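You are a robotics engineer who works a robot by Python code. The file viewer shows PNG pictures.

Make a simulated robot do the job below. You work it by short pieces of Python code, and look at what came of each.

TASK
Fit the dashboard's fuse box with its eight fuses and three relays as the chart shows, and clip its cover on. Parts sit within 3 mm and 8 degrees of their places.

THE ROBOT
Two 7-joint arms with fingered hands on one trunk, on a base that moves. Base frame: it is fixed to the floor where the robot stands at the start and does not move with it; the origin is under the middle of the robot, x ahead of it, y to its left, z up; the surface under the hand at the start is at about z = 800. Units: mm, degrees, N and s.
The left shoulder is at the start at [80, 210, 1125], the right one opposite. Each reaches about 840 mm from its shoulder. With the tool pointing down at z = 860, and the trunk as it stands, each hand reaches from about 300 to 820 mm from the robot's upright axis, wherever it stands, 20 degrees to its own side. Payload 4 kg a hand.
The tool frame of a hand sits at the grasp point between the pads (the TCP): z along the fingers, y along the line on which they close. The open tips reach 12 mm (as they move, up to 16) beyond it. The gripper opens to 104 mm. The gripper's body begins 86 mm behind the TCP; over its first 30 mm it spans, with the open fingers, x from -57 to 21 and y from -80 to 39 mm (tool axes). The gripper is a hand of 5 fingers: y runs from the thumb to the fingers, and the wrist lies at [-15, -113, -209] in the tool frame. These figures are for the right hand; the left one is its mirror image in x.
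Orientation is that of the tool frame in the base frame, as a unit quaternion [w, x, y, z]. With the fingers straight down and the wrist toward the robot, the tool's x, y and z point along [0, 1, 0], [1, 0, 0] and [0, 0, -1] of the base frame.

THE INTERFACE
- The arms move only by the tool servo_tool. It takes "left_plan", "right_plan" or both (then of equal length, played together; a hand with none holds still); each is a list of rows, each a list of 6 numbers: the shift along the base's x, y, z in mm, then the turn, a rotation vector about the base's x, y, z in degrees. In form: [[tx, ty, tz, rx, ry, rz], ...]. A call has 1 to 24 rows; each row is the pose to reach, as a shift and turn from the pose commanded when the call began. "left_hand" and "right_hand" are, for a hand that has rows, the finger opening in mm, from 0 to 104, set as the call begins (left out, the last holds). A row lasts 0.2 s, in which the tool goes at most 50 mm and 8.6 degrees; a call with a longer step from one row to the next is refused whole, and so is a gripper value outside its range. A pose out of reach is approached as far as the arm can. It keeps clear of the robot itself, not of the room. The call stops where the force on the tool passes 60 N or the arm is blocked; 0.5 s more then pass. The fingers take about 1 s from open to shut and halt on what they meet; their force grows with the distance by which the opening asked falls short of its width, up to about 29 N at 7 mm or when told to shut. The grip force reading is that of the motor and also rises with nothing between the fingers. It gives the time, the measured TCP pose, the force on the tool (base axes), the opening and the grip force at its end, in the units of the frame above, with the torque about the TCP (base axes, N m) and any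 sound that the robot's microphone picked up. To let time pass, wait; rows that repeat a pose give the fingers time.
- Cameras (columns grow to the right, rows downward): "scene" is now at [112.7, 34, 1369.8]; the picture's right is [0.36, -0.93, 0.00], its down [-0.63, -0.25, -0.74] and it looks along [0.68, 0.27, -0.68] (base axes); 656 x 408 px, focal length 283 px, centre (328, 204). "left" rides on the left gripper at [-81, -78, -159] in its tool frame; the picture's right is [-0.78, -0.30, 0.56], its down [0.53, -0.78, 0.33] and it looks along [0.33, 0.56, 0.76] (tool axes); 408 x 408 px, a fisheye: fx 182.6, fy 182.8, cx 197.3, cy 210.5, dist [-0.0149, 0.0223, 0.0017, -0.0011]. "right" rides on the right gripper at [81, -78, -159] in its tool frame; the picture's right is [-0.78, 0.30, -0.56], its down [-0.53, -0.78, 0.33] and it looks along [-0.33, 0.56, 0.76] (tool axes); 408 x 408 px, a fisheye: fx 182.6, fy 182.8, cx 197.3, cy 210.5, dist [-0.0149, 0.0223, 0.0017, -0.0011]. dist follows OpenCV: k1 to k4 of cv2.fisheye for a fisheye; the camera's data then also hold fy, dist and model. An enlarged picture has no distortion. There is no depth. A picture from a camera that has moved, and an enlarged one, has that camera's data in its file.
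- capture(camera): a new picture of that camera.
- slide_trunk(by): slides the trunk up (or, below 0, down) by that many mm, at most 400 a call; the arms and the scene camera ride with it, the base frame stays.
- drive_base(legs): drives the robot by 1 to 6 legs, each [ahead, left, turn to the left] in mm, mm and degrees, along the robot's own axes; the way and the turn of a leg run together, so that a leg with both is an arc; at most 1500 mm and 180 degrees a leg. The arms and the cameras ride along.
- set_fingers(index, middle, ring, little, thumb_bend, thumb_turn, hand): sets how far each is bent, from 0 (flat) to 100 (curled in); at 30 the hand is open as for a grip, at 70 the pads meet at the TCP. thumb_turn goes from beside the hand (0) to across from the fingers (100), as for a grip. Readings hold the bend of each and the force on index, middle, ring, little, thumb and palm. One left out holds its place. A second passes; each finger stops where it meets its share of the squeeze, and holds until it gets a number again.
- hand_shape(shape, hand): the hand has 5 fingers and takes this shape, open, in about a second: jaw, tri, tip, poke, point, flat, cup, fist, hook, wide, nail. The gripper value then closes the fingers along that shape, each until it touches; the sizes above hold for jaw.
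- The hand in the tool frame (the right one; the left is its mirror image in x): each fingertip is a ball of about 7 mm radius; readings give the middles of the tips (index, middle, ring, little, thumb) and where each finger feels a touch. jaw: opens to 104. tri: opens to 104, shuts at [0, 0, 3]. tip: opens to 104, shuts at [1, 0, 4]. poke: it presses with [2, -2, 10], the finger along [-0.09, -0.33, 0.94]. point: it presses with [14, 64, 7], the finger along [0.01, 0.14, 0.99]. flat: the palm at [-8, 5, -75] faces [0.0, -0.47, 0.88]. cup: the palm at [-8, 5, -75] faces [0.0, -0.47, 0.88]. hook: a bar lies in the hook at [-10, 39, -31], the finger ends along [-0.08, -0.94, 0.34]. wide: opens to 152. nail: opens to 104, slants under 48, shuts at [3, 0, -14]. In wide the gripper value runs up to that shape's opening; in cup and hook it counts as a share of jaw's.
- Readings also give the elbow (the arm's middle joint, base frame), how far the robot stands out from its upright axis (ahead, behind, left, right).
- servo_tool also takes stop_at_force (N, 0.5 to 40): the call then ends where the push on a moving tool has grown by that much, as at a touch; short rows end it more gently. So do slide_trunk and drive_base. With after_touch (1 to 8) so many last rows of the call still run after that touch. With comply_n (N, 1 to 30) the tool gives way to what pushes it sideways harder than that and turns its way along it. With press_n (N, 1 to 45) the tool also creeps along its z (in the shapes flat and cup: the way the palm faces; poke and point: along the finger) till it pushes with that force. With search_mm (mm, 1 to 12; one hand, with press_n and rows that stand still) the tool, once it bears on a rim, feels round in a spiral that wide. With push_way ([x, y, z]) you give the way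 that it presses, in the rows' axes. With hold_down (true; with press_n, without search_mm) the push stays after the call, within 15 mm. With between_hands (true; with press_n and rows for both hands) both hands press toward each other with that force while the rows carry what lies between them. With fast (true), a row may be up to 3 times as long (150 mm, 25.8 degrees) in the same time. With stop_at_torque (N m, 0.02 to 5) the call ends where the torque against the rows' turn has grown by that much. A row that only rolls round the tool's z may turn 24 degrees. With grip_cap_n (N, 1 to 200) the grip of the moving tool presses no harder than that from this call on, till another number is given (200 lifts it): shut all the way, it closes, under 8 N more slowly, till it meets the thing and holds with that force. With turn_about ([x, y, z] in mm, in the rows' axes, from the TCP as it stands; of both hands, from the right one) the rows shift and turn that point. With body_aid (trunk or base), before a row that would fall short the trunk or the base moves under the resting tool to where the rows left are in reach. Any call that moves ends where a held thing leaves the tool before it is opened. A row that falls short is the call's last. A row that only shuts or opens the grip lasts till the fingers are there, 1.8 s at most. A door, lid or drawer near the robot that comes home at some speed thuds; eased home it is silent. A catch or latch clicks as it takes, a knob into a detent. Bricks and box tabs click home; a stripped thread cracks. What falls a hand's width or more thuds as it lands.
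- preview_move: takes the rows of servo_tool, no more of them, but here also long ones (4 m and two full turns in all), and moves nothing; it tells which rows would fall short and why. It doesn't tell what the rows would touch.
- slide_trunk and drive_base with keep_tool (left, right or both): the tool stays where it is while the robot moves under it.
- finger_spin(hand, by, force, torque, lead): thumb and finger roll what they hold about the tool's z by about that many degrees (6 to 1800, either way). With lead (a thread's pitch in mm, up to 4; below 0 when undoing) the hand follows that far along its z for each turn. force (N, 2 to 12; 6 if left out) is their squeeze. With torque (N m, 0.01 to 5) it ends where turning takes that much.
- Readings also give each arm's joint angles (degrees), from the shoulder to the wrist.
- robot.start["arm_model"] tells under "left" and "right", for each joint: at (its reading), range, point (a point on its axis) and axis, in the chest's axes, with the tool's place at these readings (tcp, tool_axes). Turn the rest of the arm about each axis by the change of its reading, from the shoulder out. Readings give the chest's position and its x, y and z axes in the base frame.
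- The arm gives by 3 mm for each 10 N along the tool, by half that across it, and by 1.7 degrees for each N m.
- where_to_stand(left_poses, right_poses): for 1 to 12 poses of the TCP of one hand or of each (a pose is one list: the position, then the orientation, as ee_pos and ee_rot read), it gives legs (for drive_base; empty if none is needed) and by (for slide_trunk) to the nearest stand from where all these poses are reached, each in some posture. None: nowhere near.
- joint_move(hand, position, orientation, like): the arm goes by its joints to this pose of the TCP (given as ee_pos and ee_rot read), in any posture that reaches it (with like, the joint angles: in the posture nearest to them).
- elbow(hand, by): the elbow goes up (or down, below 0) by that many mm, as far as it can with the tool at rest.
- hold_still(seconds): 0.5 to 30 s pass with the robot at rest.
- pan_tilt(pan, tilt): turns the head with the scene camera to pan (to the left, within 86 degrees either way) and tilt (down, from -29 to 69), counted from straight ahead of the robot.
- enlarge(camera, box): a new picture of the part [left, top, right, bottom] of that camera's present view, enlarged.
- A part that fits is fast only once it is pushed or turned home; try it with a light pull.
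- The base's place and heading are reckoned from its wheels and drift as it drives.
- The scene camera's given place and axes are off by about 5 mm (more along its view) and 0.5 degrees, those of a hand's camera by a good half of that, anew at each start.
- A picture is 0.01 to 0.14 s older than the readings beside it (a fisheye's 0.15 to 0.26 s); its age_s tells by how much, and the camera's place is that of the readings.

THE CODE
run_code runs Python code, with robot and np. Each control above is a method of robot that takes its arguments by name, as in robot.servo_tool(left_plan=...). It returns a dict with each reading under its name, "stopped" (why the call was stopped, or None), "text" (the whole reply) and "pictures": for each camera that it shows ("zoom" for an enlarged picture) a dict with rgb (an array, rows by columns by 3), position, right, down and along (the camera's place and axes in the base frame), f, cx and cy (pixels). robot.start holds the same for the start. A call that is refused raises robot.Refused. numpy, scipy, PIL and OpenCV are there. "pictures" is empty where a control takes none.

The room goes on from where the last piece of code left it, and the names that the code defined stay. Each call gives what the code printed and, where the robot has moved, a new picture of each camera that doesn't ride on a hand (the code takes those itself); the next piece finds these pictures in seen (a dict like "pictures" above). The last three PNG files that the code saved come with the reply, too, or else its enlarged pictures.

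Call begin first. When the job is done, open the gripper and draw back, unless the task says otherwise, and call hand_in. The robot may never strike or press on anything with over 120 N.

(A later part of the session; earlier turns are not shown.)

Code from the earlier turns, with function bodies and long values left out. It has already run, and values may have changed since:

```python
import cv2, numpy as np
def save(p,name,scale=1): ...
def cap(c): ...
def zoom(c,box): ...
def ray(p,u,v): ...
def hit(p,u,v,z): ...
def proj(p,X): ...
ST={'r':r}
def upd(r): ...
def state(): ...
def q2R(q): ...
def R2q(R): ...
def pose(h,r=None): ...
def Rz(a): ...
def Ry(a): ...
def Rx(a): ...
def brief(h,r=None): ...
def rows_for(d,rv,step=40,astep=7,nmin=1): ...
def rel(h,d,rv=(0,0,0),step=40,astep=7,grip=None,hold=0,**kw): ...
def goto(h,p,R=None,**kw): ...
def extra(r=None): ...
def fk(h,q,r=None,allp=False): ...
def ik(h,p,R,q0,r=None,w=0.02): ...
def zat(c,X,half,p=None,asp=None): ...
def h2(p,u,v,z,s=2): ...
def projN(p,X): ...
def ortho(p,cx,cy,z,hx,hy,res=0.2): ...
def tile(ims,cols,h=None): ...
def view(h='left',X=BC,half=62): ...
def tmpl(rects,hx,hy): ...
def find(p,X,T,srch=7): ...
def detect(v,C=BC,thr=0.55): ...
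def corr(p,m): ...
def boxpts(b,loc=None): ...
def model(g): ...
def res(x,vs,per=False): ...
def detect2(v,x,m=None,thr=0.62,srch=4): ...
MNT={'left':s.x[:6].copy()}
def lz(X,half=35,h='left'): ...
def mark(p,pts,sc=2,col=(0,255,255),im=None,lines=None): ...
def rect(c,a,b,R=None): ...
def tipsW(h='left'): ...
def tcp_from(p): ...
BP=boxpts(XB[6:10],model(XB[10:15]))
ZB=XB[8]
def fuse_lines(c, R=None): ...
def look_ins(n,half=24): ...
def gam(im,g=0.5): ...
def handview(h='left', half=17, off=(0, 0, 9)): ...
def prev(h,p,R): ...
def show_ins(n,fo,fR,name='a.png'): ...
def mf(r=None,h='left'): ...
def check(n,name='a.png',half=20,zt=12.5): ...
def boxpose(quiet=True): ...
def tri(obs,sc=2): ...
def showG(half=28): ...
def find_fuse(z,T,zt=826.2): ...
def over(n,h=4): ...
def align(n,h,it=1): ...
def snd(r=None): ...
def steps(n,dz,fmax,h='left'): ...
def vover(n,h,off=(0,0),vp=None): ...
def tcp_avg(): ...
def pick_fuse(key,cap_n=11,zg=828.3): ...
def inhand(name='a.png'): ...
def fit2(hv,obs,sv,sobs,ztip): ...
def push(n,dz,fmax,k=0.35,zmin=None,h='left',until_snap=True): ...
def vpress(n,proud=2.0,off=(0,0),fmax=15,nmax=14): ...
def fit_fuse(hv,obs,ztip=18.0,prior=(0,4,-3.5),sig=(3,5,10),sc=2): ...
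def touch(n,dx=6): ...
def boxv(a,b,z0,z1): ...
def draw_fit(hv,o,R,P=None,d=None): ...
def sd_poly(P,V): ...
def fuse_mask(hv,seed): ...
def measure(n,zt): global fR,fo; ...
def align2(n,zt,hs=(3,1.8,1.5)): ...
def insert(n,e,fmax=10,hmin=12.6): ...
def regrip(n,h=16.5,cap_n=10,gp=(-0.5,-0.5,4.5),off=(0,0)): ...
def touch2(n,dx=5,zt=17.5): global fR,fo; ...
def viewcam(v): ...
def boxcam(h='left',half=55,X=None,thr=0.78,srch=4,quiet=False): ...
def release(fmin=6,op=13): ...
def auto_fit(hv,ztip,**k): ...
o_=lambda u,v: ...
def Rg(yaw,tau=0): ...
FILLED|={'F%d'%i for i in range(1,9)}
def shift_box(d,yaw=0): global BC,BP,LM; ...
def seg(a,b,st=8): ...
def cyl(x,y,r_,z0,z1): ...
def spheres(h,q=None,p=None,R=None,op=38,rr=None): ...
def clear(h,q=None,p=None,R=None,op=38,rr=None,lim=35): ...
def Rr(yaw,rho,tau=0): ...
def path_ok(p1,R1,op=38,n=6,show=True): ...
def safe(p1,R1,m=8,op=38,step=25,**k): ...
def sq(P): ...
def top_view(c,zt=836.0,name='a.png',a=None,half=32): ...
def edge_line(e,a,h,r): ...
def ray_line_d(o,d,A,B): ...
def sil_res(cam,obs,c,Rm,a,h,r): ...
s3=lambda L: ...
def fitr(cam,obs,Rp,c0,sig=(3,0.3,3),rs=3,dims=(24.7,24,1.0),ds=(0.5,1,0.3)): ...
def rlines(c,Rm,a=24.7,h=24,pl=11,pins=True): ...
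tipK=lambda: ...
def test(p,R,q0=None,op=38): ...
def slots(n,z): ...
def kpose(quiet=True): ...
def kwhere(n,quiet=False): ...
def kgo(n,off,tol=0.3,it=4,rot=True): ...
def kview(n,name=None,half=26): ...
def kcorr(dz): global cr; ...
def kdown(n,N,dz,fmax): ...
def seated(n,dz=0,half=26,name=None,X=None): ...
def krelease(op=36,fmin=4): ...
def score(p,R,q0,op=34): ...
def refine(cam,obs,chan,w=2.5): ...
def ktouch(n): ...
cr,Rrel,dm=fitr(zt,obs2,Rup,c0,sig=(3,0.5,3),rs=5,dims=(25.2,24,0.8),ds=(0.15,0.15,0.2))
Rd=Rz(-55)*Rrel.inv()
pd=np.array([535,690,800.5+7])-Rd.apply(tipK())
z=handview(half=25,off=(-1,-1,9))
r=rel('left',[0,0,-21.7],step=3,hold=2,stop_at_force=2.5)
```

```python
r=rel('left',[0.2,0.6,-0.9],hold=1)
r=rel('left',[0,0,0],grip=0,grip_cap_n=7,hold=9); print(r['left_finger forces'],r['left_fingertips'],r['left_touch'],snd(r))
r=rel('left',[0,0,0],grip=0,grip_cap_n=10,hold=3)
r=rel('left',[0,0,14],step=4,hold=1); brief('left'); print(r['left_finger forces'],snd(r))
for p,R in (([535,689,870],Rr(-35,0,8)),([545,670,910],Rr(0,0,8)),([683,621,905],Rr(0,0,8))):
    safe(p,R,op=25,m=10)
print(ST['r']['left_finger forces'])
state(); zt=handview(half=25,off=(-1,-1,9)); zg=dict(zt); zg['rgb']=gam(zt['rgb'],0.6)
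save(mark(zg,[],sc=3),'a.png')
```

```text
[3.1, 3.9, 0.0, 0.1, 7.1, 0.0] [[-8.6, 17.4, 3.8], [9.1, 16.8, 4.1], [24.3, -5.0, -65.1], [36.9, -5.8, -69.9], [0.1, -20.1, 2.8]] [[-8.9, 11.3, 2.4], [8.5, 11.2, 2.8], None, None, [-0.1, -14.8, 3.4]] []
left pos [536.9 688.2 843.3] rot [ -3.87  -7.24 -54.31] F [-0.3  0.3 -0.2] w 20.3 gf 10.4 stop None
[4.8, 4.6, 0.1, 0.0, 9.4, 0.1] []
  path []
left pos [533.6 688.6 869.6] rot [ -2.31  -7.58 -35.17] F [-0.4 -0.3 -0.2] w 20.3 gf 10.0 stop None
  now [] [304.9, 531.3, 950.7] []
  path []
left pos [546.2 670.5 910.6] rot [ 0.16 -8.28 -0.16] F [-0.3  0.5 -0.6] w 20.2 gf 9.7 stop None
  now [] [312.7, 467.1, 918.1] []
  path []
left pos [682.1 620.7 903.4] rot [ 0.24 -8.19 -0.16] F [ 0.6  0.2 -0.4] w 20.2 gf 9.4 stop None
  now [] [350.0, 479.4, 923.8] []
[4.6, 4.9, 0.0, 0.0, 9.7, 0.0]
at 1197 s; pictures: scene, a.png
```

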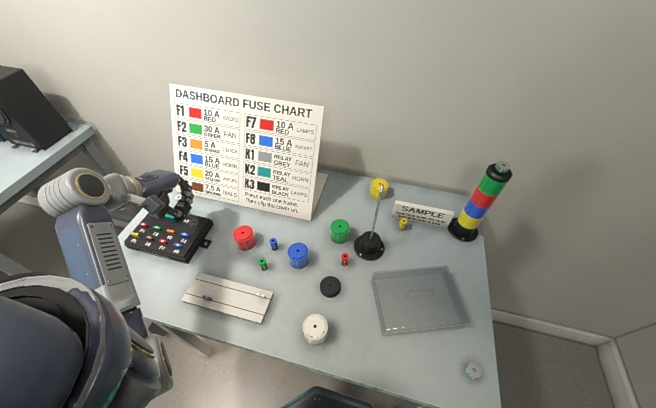

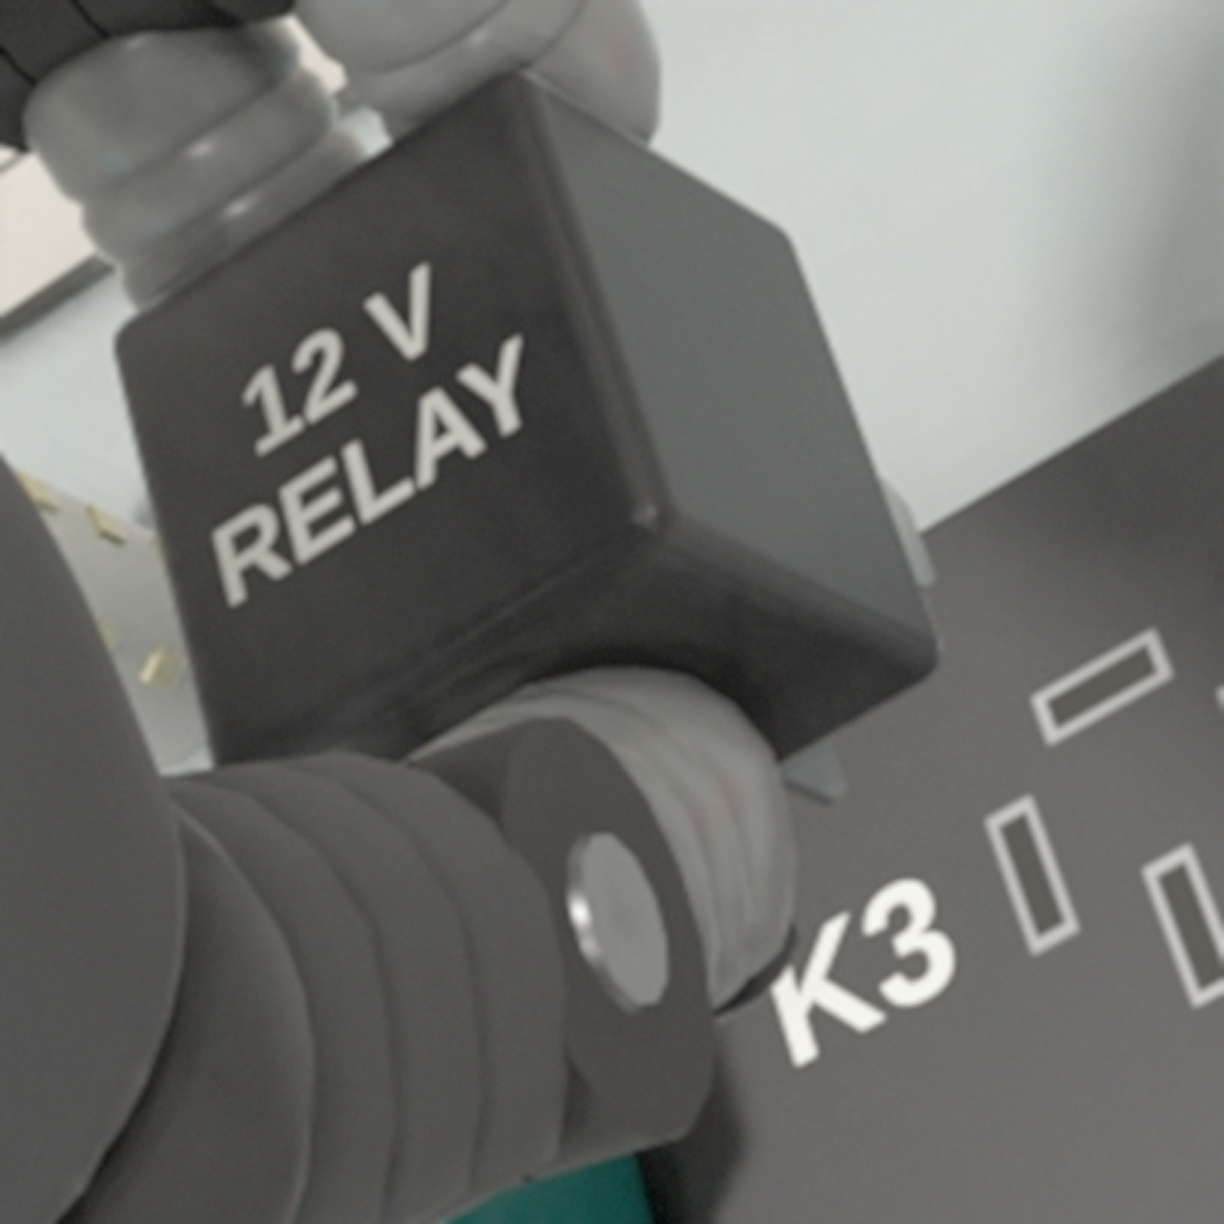

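```python
obs=[(((1,1,1),(1,-1,1)),s3([(150,306),(495,86)])),
     (((1,1,1),(-1,1,1)),s3([(120,380),(212,740)])),
     (((1,-1,1),(1,-1,0)),s3([(660,155),(775,223)])),
     (((1,-1,0),(-1,-1,0)),s3([(800,262),(880,470)])),
     (((-1,-1,0),(-1,1,0)),s3([(920,680),(790,753)]))]
Rup=Rr(0,0,8).inv(); c0=np.array([0.3,-1.7,4])+Rup.apply([0,0,9])
obs2=refine(zt,obs,lambda I:I.mean(2))
cr,Rrel,dm=fitr(zt,obs2,Rup,c0,sig=(3,0.5,3),rs=3,dims=(25.2,24,0.8),ds=(0.15,0.15,0.2))
save(mark(zg,[],sc=2,lines=rlines(cr,Rrel,dm[0],dm[1])),'b.png')
KX=BP['K3']+[-30,0,0]; kpose(False)
e=ktouch('K3'); kview('K3','a.png');
```

```text
c [-1.13 -0.39 -8.42] rot [-1.01 -0.96 -0.63] dims [25.17 24.05  0.8 ] rms 0.023900324876488688 sd [0.37 0.36 0.72 0.37 0.17 0.22 0.11 0.12 0.17]
feat ['LF1', 'LF2', 'LF3', 'LF4', 'LF5', 'LF6', 'LF7', 'LF8', 'LK3', 'K3', 'LdF1', 'LdF2', 'LdF3', 'LdF4', 'LdF5', 'LdF6', 'LdF7', 'LdF8', 'LdK3'] corr [ 3.46  1.6  -0.49  0.1  -0.4  -0.15] res 0.24
tip-socket [-3.58 -2.57 45.  ] rot [-0.68 -1.48  0.28] m [ 3.51  1.63 -0.43  0.1  -0.4  -0.15]
tip-socket [ 2.56  5.3  16.18] rot [-0.19  0.2   0.29] m [ 2.08  0.62 -0.36  0.09 -0.12 -0.2 ]
tip-socket [ 2.52  4.9  15.72] rot [-0.23  0.23  0.29] m [ 2.23  1.43 -0.59  0.06 -0.17 -0.14]
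tip-socket [4.43 4.11 3.51] rot [-0.25  0.26  0.3 ] m [ 1.72  1.1  -0.49  0.02 -0.23 -0.06]
feat ['LF2', 'LF3', 'LF4', 'LF6', 'LF7', 'LF8', 'LdF2', 'LdF3', 'LdF4', 'LdF6', 'LdF7', 'LdF8'] corr [ 1.89  2.24  0.03  0.01 -0.16 -0.15] res 0.13
0 [ 0.12  0.08 -0.17] [3.26 4.72 2.38] []
1 [-0.2  -0.04 -0.71] [3.19 4.27 2.05] []
2 [-0.29  0.09 -0.45] [4.13 4.17 1.55] []
3 [-0.01 -0.05 -0.25] [4.11 4.16 1.55] []
4 [ 0.54 -0.02  0.89] [3.85 4.63 1.31] []
5 [-0.15 -0.04  2.04] [4.14 4.9  0.91] []
tip-socket [4.1  4.95 0.88] rot [-0.17  0.21  0.29] m [ 2.    0.48 -0.92  0.02 -0.19 -0.13]
at 1214 s; pictures: scene, b.png, a.png
```

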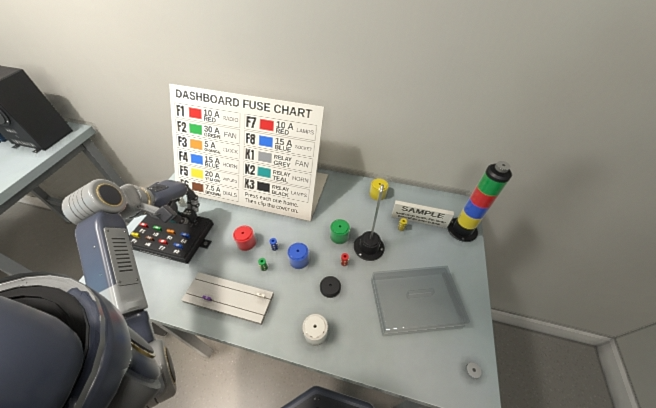

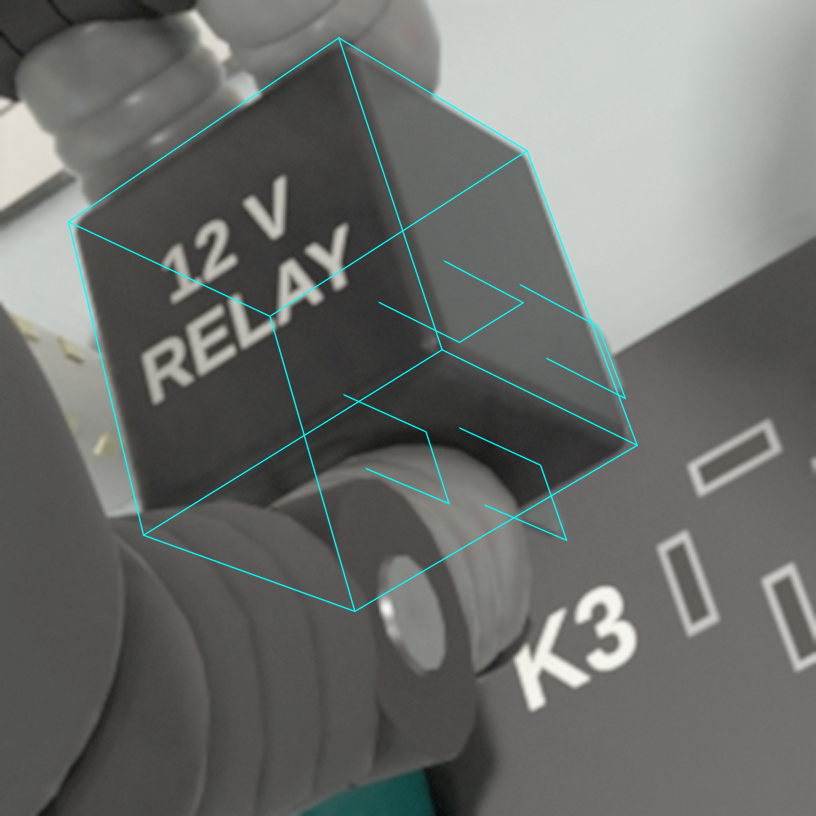

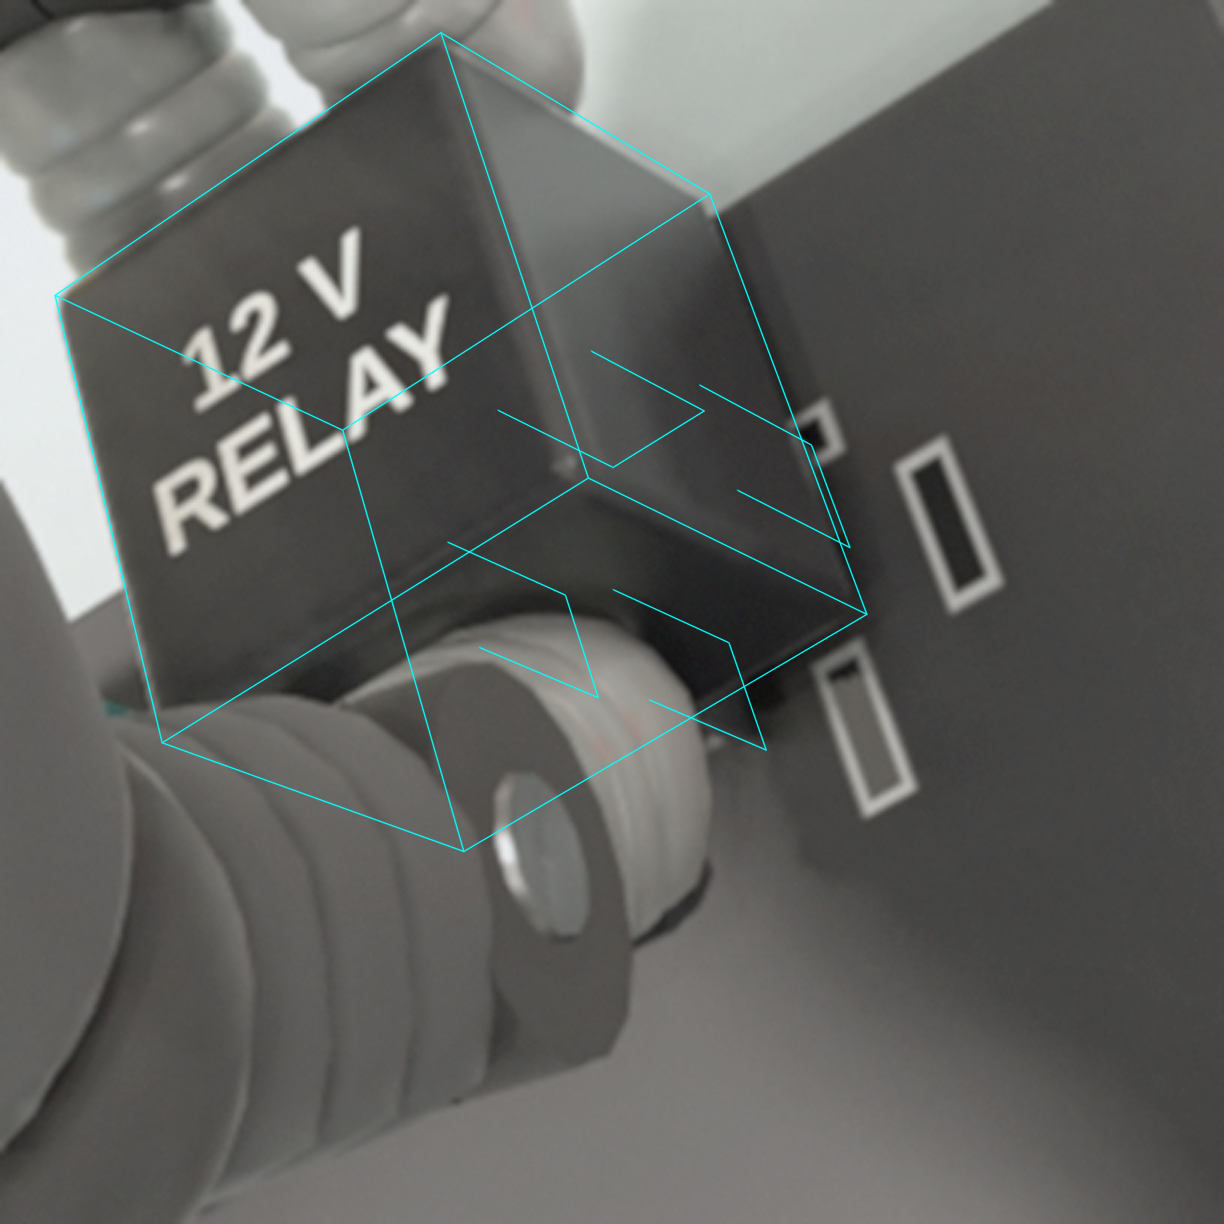

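```python
rel('left',[0,0,3.5],hold=2); kcorr(1.3)
kgo('K3',[0.1,0.1,2.2],tol=0.35,it=8,rot=False); e=kwhere('K3')[0]
kview('K3','b.png')
if np.abs(e[:2]).max()<0.7: kdown('K3',9,1.0,3.5)
kview('K3','a.png');
```

```text
cr [-0.54  0.16 -7.04]
tip-socket [4.41 6.11 1.2 ] rot [-0.25  0.22  0.29] m [ 2.47  2.75  0.05  0.02 -0.22 -0.15]
tip-socket [-0.05 -0.23  3.01] rot [-0.28  0.25  0.27] m [ 2.33  1.1  -0.33  0.06 -0.11 -0.1 ]
tip-socket [-0.38  0.34  2.53] rot [-0.25  0.13  0.27] m [ 0.93  0.37 -0.28  0.05 -0.14 -0.11]
tip-socket [ 0.53 -0.21  1.18] rot [-0.26  0.24  0.27] m [ 1.46  1.85 -0.05  0.08 -0.09 -0.17]
tip-socket [ 0.48 -0.61  2.69] rot [-0.28  0.25  0.27] m [ 1.67  2.02 -0.56  0.05 -0.09 -0.15]
tip-socket [-0.2  0.6  2.5] rot [-0.27  0.23  0.27] m [ 1.29  1.28 -0.05  0.07 -0.11 -0.12]
tip-socket [-0.17  0.58  2.52] rot [-0.28  0.23  0.27] m [ 1.13  1.28 -0.08  0.08 -0.11 -0.13]
tip-socket [0.75 0.41 2.05] rot [-0.3   0.21  0.27] m [ 1.78  1.08 -0.29  0.05 -0.12 -0.08]
tip-socket [ 0.18 -0.48  1.66] rot [-0.26  0.16  0.27] m [ 2.18  2.08 -0.45  0.03 -0.13 -0.11]
tip-socket [ 0.17 -0.42  1.7 ] rot [-0.26  0.16  0.27] m [ 2.14  2.08 -0.46  0.02 -0.13 -0.11]
0 [ 0.1   0.11 -0.08] e [ 0.17 -0.44  1.69] ff 3.9 5.4 9.3 []
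1 [-0.17  0.28 -0.22] e [ 0.11 -0.8   0.09] ff 4.0 5.4 9.3 []
2 [-0.12 -0.06  0.11] e [ 0.39 -1.25 -0.72] ff 3.9 5.3 9.2 []
3 [-0.65 -0.39  0.83] e [-0.06 -0.85 -1.77] ff 3.9 5.4 9.5 []
4 [-0.51 -0.17  0.46] e [-0.04 -1.65 -1.89] ff 3.9 5.4 9.8 []
5 [ 0.33 -0.33  2.45] e [-0.4  -1.36 -2.59] ff 4.1 5.4 9.4 []
6 [ 0.52 -0.11  2.44] e [-0.41 -1.69 -3.1 ] ff 4.7 5.0 9.3 []
7 [ 0.94 -0.06  3.72] e [-0.56 -1.45 -3.43] ff 4.9 5.2 9.4 []
tip-socket [-0.55 -1.45 -3.43] rot [-0.19  0.03  0.32] m [ 3.    1.06 -0.14  0.02 -0.18 -0.15]
at 1239 s; pictures: scene, b.png, a.png
```

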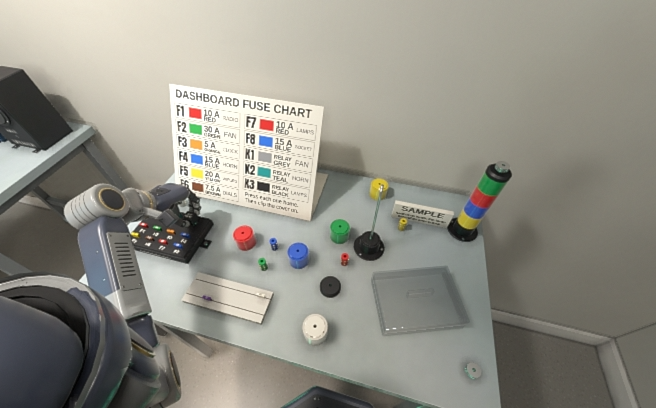

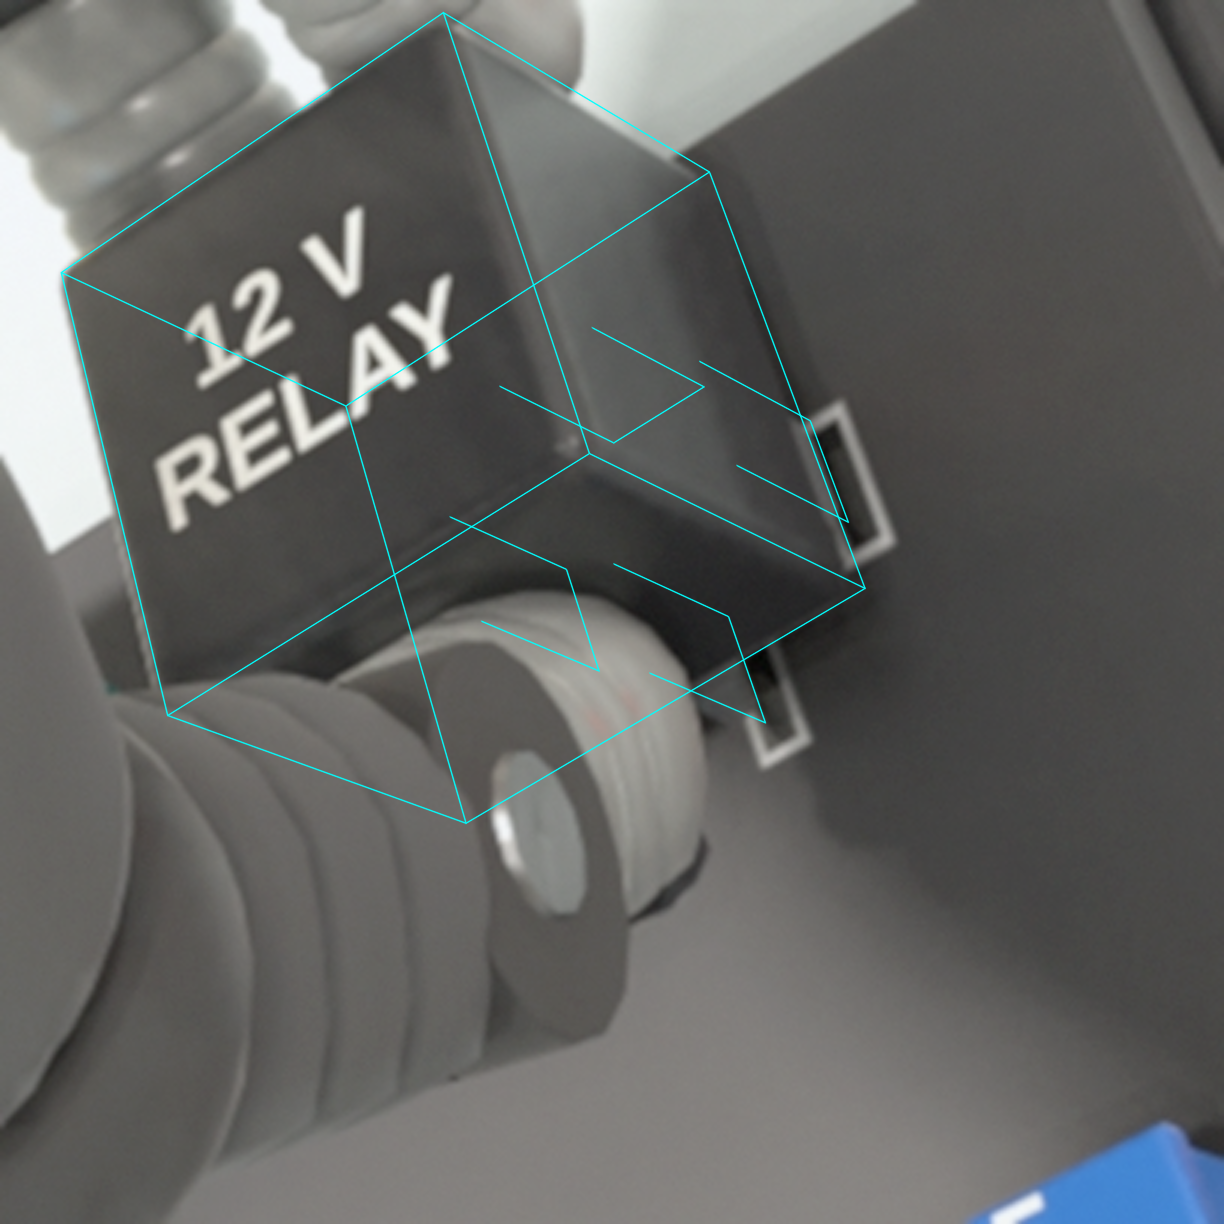

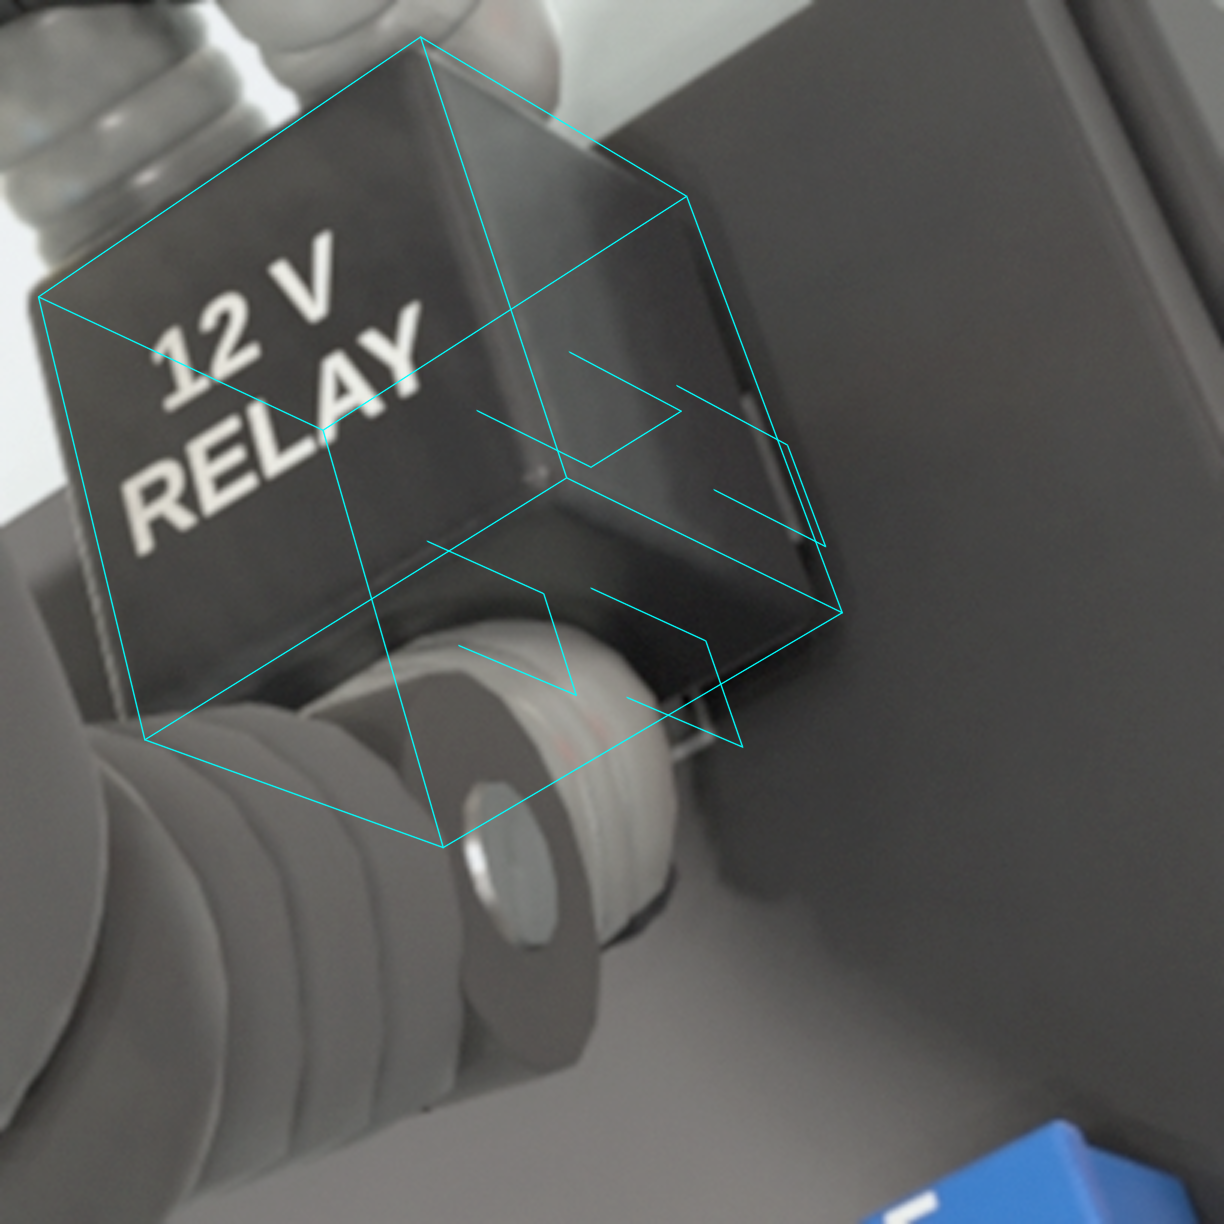

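```python
r=rel('left',[0.3,0.8,0],grip=0,grip_cap_n=18,hold=5); print(mf(r),r['left_finger forces'],r['left_fingertips'])
ok=kdown('K3',20,1.2,27); print(ST['r']['left_touch'])
seated('K3',name='a.png');
```

```text
[ 0.75 -0.19  4.32] [8.3, 8.2, 0.0, 0.0, 16.1, 0.1] [[-9.2, 16.2, 4.2], [8.9, 16.5, 4.7], [26.7, -5.0, -66.5], [37.6, -5.3, -70.4], [-0.2, -19.8, 3.0]]
0 [-0.49 -0.15  5.22] e [-0.46 -0.27 -4.31] ff 8.1 8.0 17.0 []
1 [-1.2   0.07  6.08] e [-0.19 -0.44 -4.74] ff 8.1 8.2 17.7 []
2 [-0.66 -0.92  6.76] e [-0.56 -0.53 -5.81] ff 8.4 8.4 17.0 []
3 [ 0.29 -0.25  8.16] e [-0.65 -0.29 -6.08] ff 8.9 8.6 16.7 []
4 [ 0.34 -0.04  8.85] e [-0.88 -0.67 -6.88] ff 9.4 9.8 19.1 []
5 [-1.22 -0.74 10.02] e [-0.69 -0.4  -7.06] ff 9.0 9.7 19.6 []
6 [-0.69 -0.32 12.29] e [-0.74 -0.76 -7.74] ff 9.3 9.9 19.8 []
7 [-1.32 -0.07 13.28] e [-0.61 -0.8  -7.78] ff 9.5 9.1 19.9 []
8 [-1.17 -0.75 14.26] e [-0.58 -0.4  -8.14] ff 9.6 9.2 20.2 []
9 [-1.41 -0.55 16.15] e [-0.54 -0.26 -8.63] ff 9.7 9.4 20.5 []
10 [-1.89 -0.5  18.14] e [-0.49 -0.11 -9.28] ff 9.8 9.6 20.8 []
11 [-1.86 -0.33 19.15] e [-0.45 -0.31 -9.62] ff 9.8 9.6 21.1 []
12 [-2.54 -1.1  15.48] e [ -0.2   -0.07 -12.99] ff 9.1 8.9 20.9 ['heard: snap']
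[[-10.0, 11.0, 2.3], [8.4, 12.4, 3.6], None, None, [0.4, -14.5, 2.5]]
at 1259 s; pictures: scene, a.png
```

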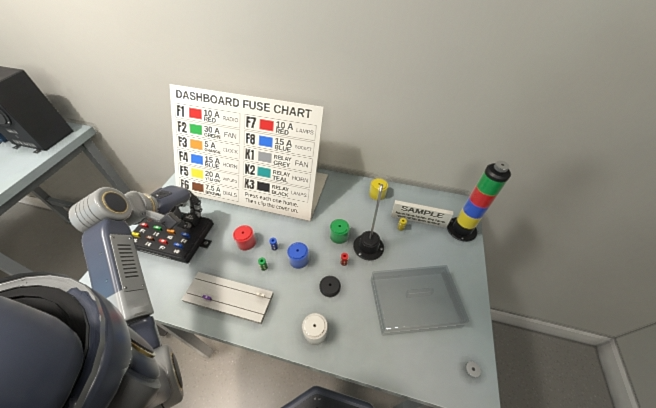

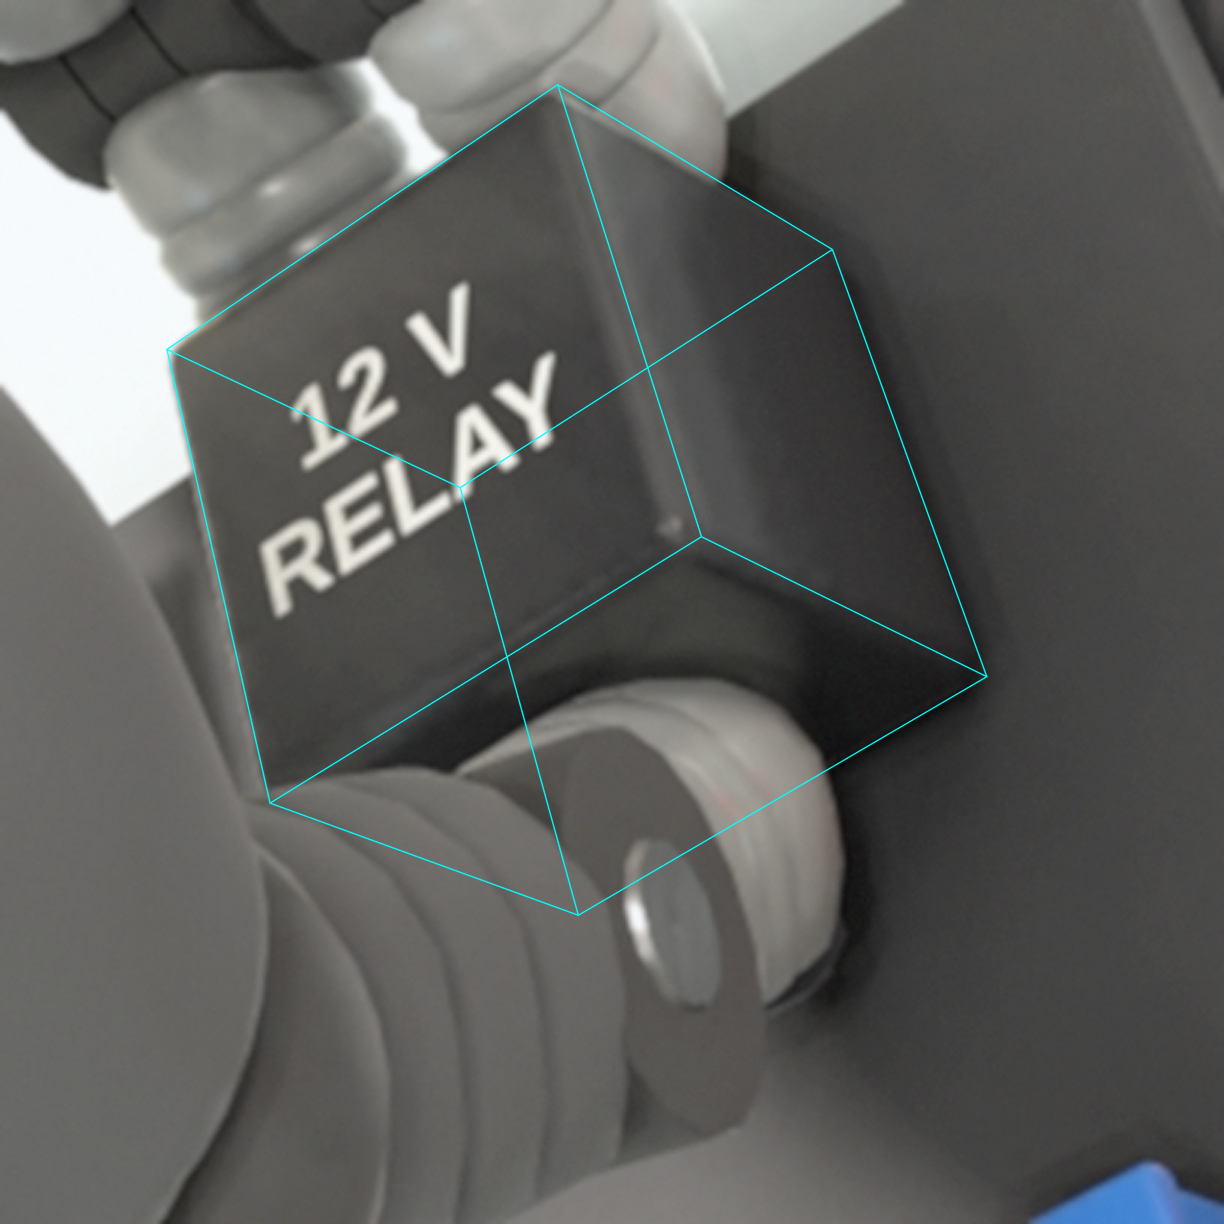

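```python
krelease(op=33); FILLED.add('K3')
safe([690,640,920],Rr(0,0,5),op=33)
state(); KX=BC_=np.array([647.7,673,ZB]); t,R,p,m=kpose(False)
zb1=corr(corr(zat('left',[647,660,820],75,p),MNT['left']),m); z_=dict(zb1); z_['rgb']=gam(z_['rgb'],0.65)
L=[]
for n in BP:
    if n[0]=='F': L+=rect(BP[n]+[0,0,12.3],5.2,19.1)
    else: L+=rect(BP[n]+[0,0,24],25.2,25.2)
save(mark(z_,[],sc=3,lines=L),'a.png')
s=zat('scene',[647,673,830],30); s=dict(s); s['rgb']=gam(s['rgb'],0.7); save(mark(s,[]),'s.png')
```

```text
unload [-2.34 -0.35 10.34] []
unload [-1.71  0.51  5.49] []
unload [-1.49 -0.65  3.45] []
[ 0.33 -0.34  0.45] [] [0.1, 0.0, 0.0, 0.0, 0.1, 0.0] 34.4
[ 0.4 -0.2  0.5] []
  path []
left pos [690.1 638.9 920. ] rot [-0.16 -4.86 -0.24] F [0.4 0.2 0.1] w 34.4 gf 0.0 stop None
  now [] [368.0, 507.9, 940.7] []
feat ['LF1', 'LF2', 'LF3', 'LF4', 'LF5', 'LF6', 'LF7', 'LF8', 'LdF1', 'LdF2', 'LdF3', 'LdF4', 'LdF5', 'LdF6', 'LdF7', 'LdF8'] corr [ 1.95  1.51 -0.12  0.02 -0.19 -0.07] res 0.13
at 1269 s; pictures: scene, a.png, s.png
```

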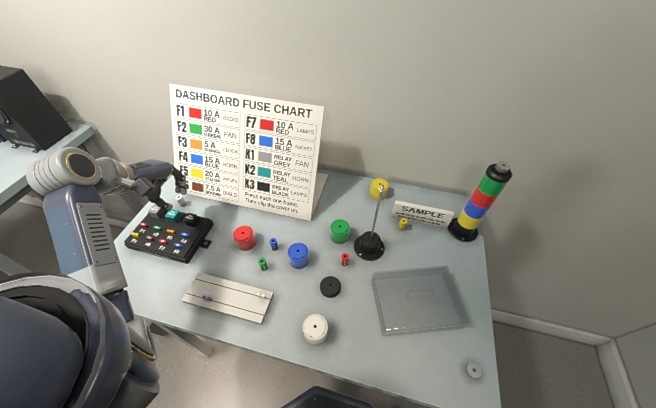

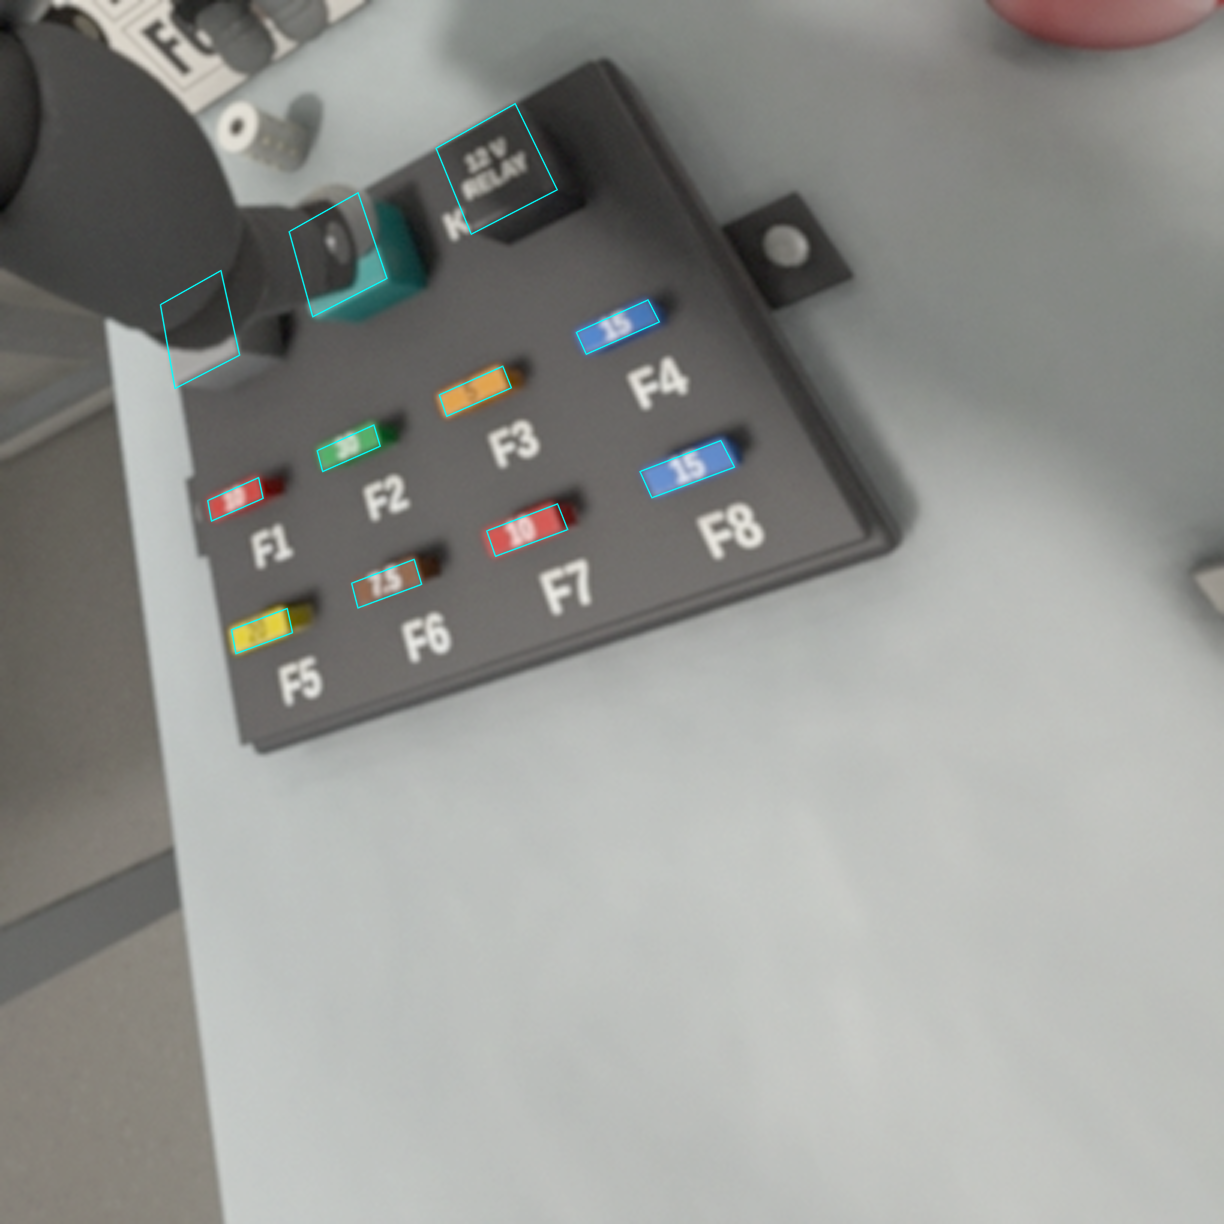

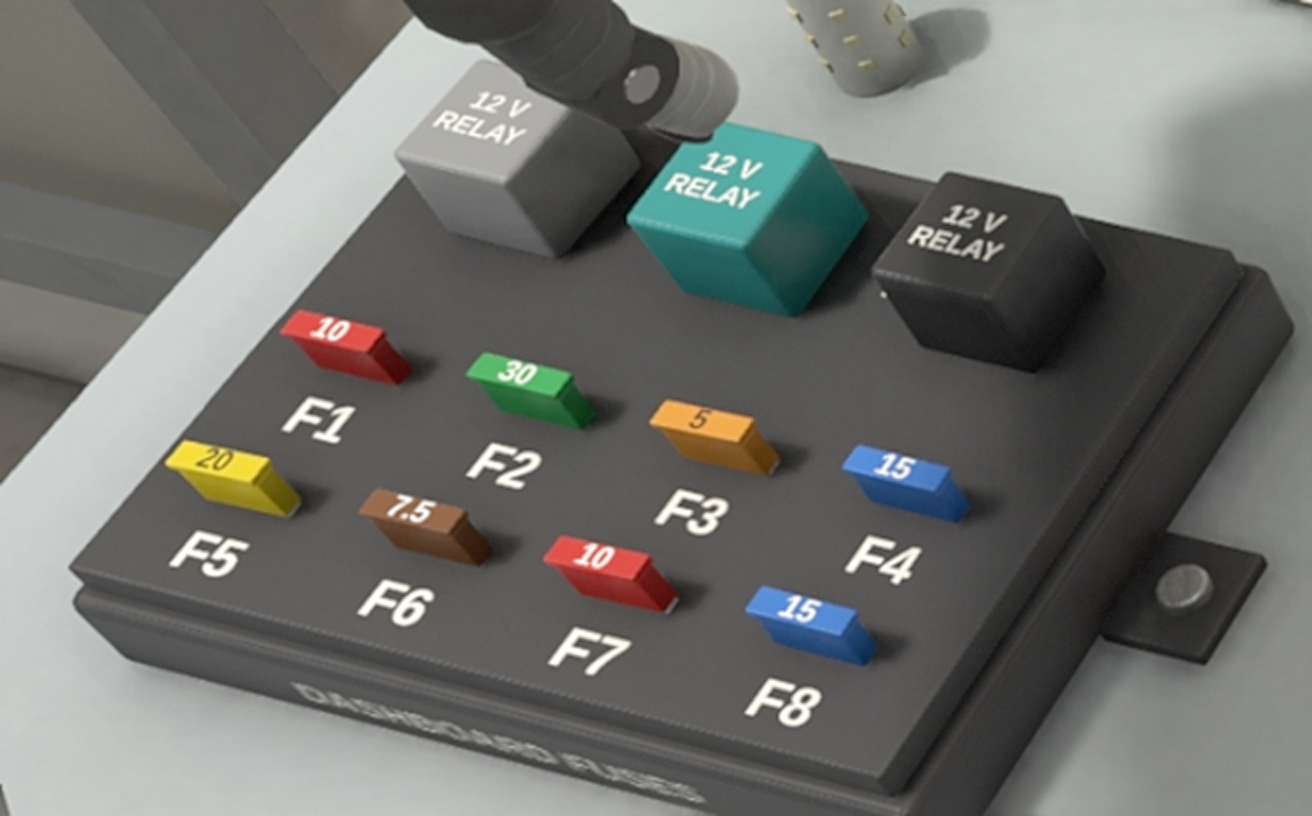

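```python
def corner_tiles(p,m,cs,z=ZB,h=10,res=0.05,half=14):
    ims=[]
    for c in cs:
        zz=corr(corr(zat('left',[c[0],c[1],z-3],half,p),MNT['left']),m)
        o=gam(ortho(zz,c[0],c[1],z,h,h,res),0.6); n=o.shape[0]//2
        for k in range(-8,9,2):
            q_=int(n+k/res); cv2.line(o,(q_,n-4),(q_,n+4),(0,255,255),1); cv2.line(o,(n-4,q_),(n+4,q_),(0,255,255),1)
        ims.append(o)
    return ims
cs=[BC_+Rz(0.2).apply([sx*60,sy*84,0]) for sx,sy in((1,1),(1,-1),(-1,1),(-1,-1))]
i1=corner_tiles(p,m,cs[1:])
safe([690,790,910],Rr(0,0,5),op=33); KX=np.array([625,730,ZB]); t,R,p,m=kpose(False)
i2=corner_tiles(p,m,[cs[0],cs[2]])
save(tile([i2[0],i1[0],i2[1],i1[2],i1[1]],2),'a.png')
```

```text
path []
left pos [688.8 790.  908.9] rot [ 0.08 -5.11  0.08] F [0.6 0.6 0. ] w 34.4 gf 0.2 stop None
  now [] [386.4, 578.2, 1003.8] []
feat ['LF1', 'LF2', 'LF3', 'LF4', 'LF5', 'LF6', 'LF7', 'LK2', 'LdF1', 'LdF2', 'LdF3', 'LdF4', 'LdF5', 'LdF6', 'LdF7', 'LdK2'] corr [ 0.12  0.37  0.47 -0.12  0.04 -0.11] res 0.08
at 1271 s; pictures: scene, a.png
```

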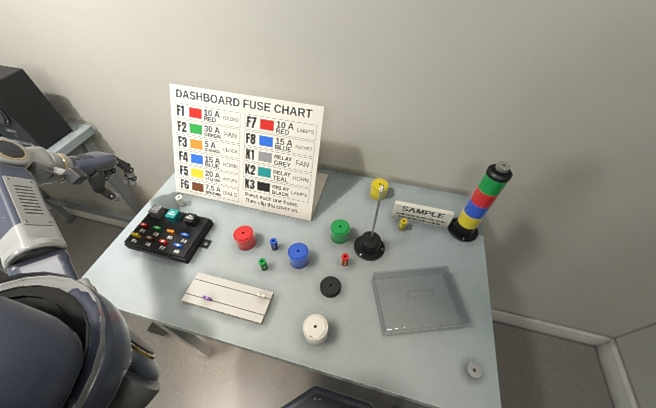

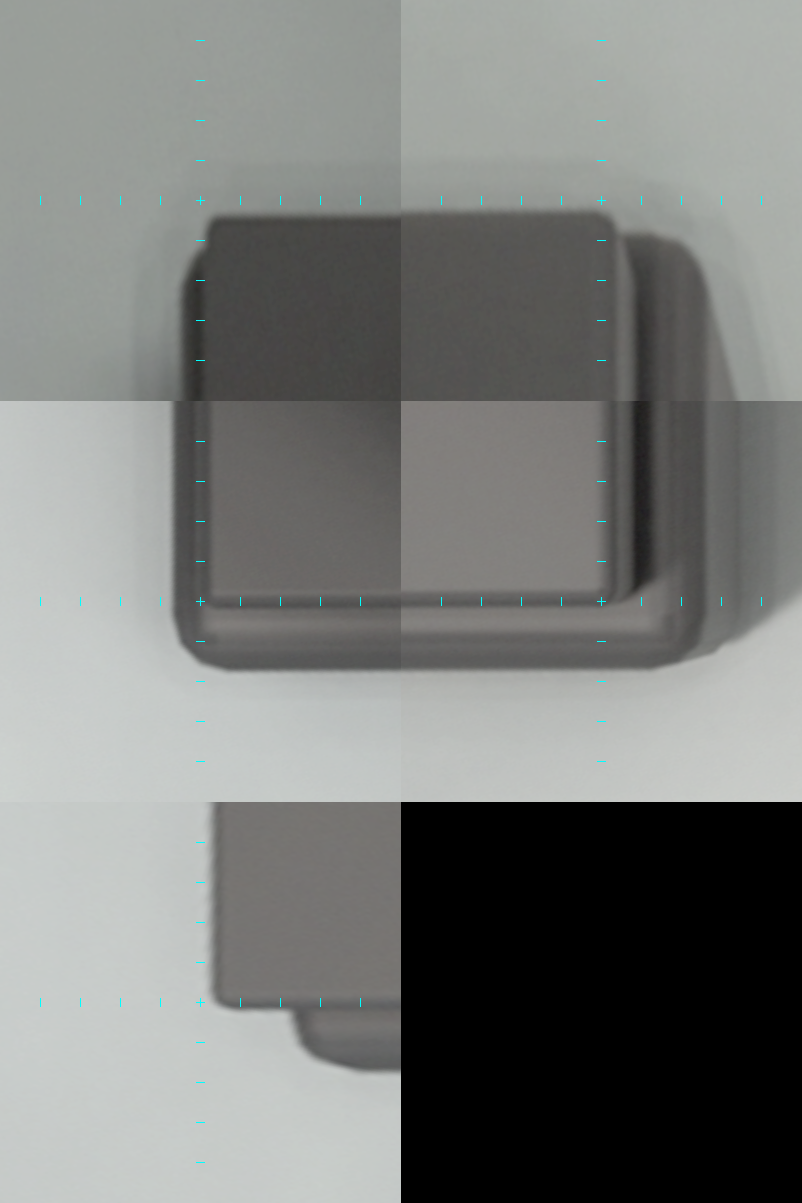

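```python
BCc=np.array([647.2,672.4,ZB])
for p_,R_ in (([660,640,950],Rr(0,0,5)),([620,420,970],Rr(-10,0,10)),([630,200,960],Rr(0,0,5)),([640,95,930],Rr(10,0,0))):
    safe(p_,R_,op=34,m=15)
state(); v1=lz([620,50,825],72); z_=dict(v1); z_['rgb']=gam(z_['rgb'],0.9); save(mark(z_,[],sc=3),'c1.png')
def stretch(im,lo=1,hi=99):
    a,b=np.percentile(im,[lo,hi]); return np.clip((im.astype(np.float32)-a)/(b-a)*255,0,255).astype(np.uint8)
v1h=lz([620,50,845],30); z_=dict(v1h); z_['rgb']=stretch(z_['rgb']); save(mark(z_,[],sc=3),'c2.png')
```

```text
path []
left pos [662.2 639.1 950.5] rot [ 0.   -4.86  0.41] F [ 0.6  0.1 -0.6] w 34.4 gf 0.1 stop None
  now [] [358.3, 516.5, 943.1] []
  path []
left pos [619.  416.5 971. ] rot [ -1.14  -9.91 -10.32] F [-0.4 -0.8 -0.2] w 34.4 gf 0.0 stop None
  now [] [328.9, 403.5, 901.2] []
  path []
left pos [629.  203.6 957.7] rot [ 0.41 -5.27 -0.16] F [-0.3 -0.6  0.6] w 34.4 gf 0.0 stop None
  now [] [444.8, 404.1, 920.2] []
  path []
left pos [642.5  91.8 929.7] rot [ 0.16  0.16 10.23] F [-0.2 -0.1 -0.2] w 34.4 gf 0.0 stop None
  now [] [459.0, 294.8, 936.3] []
at 1280 s; pictures: scene, c1.png, c2.png
```

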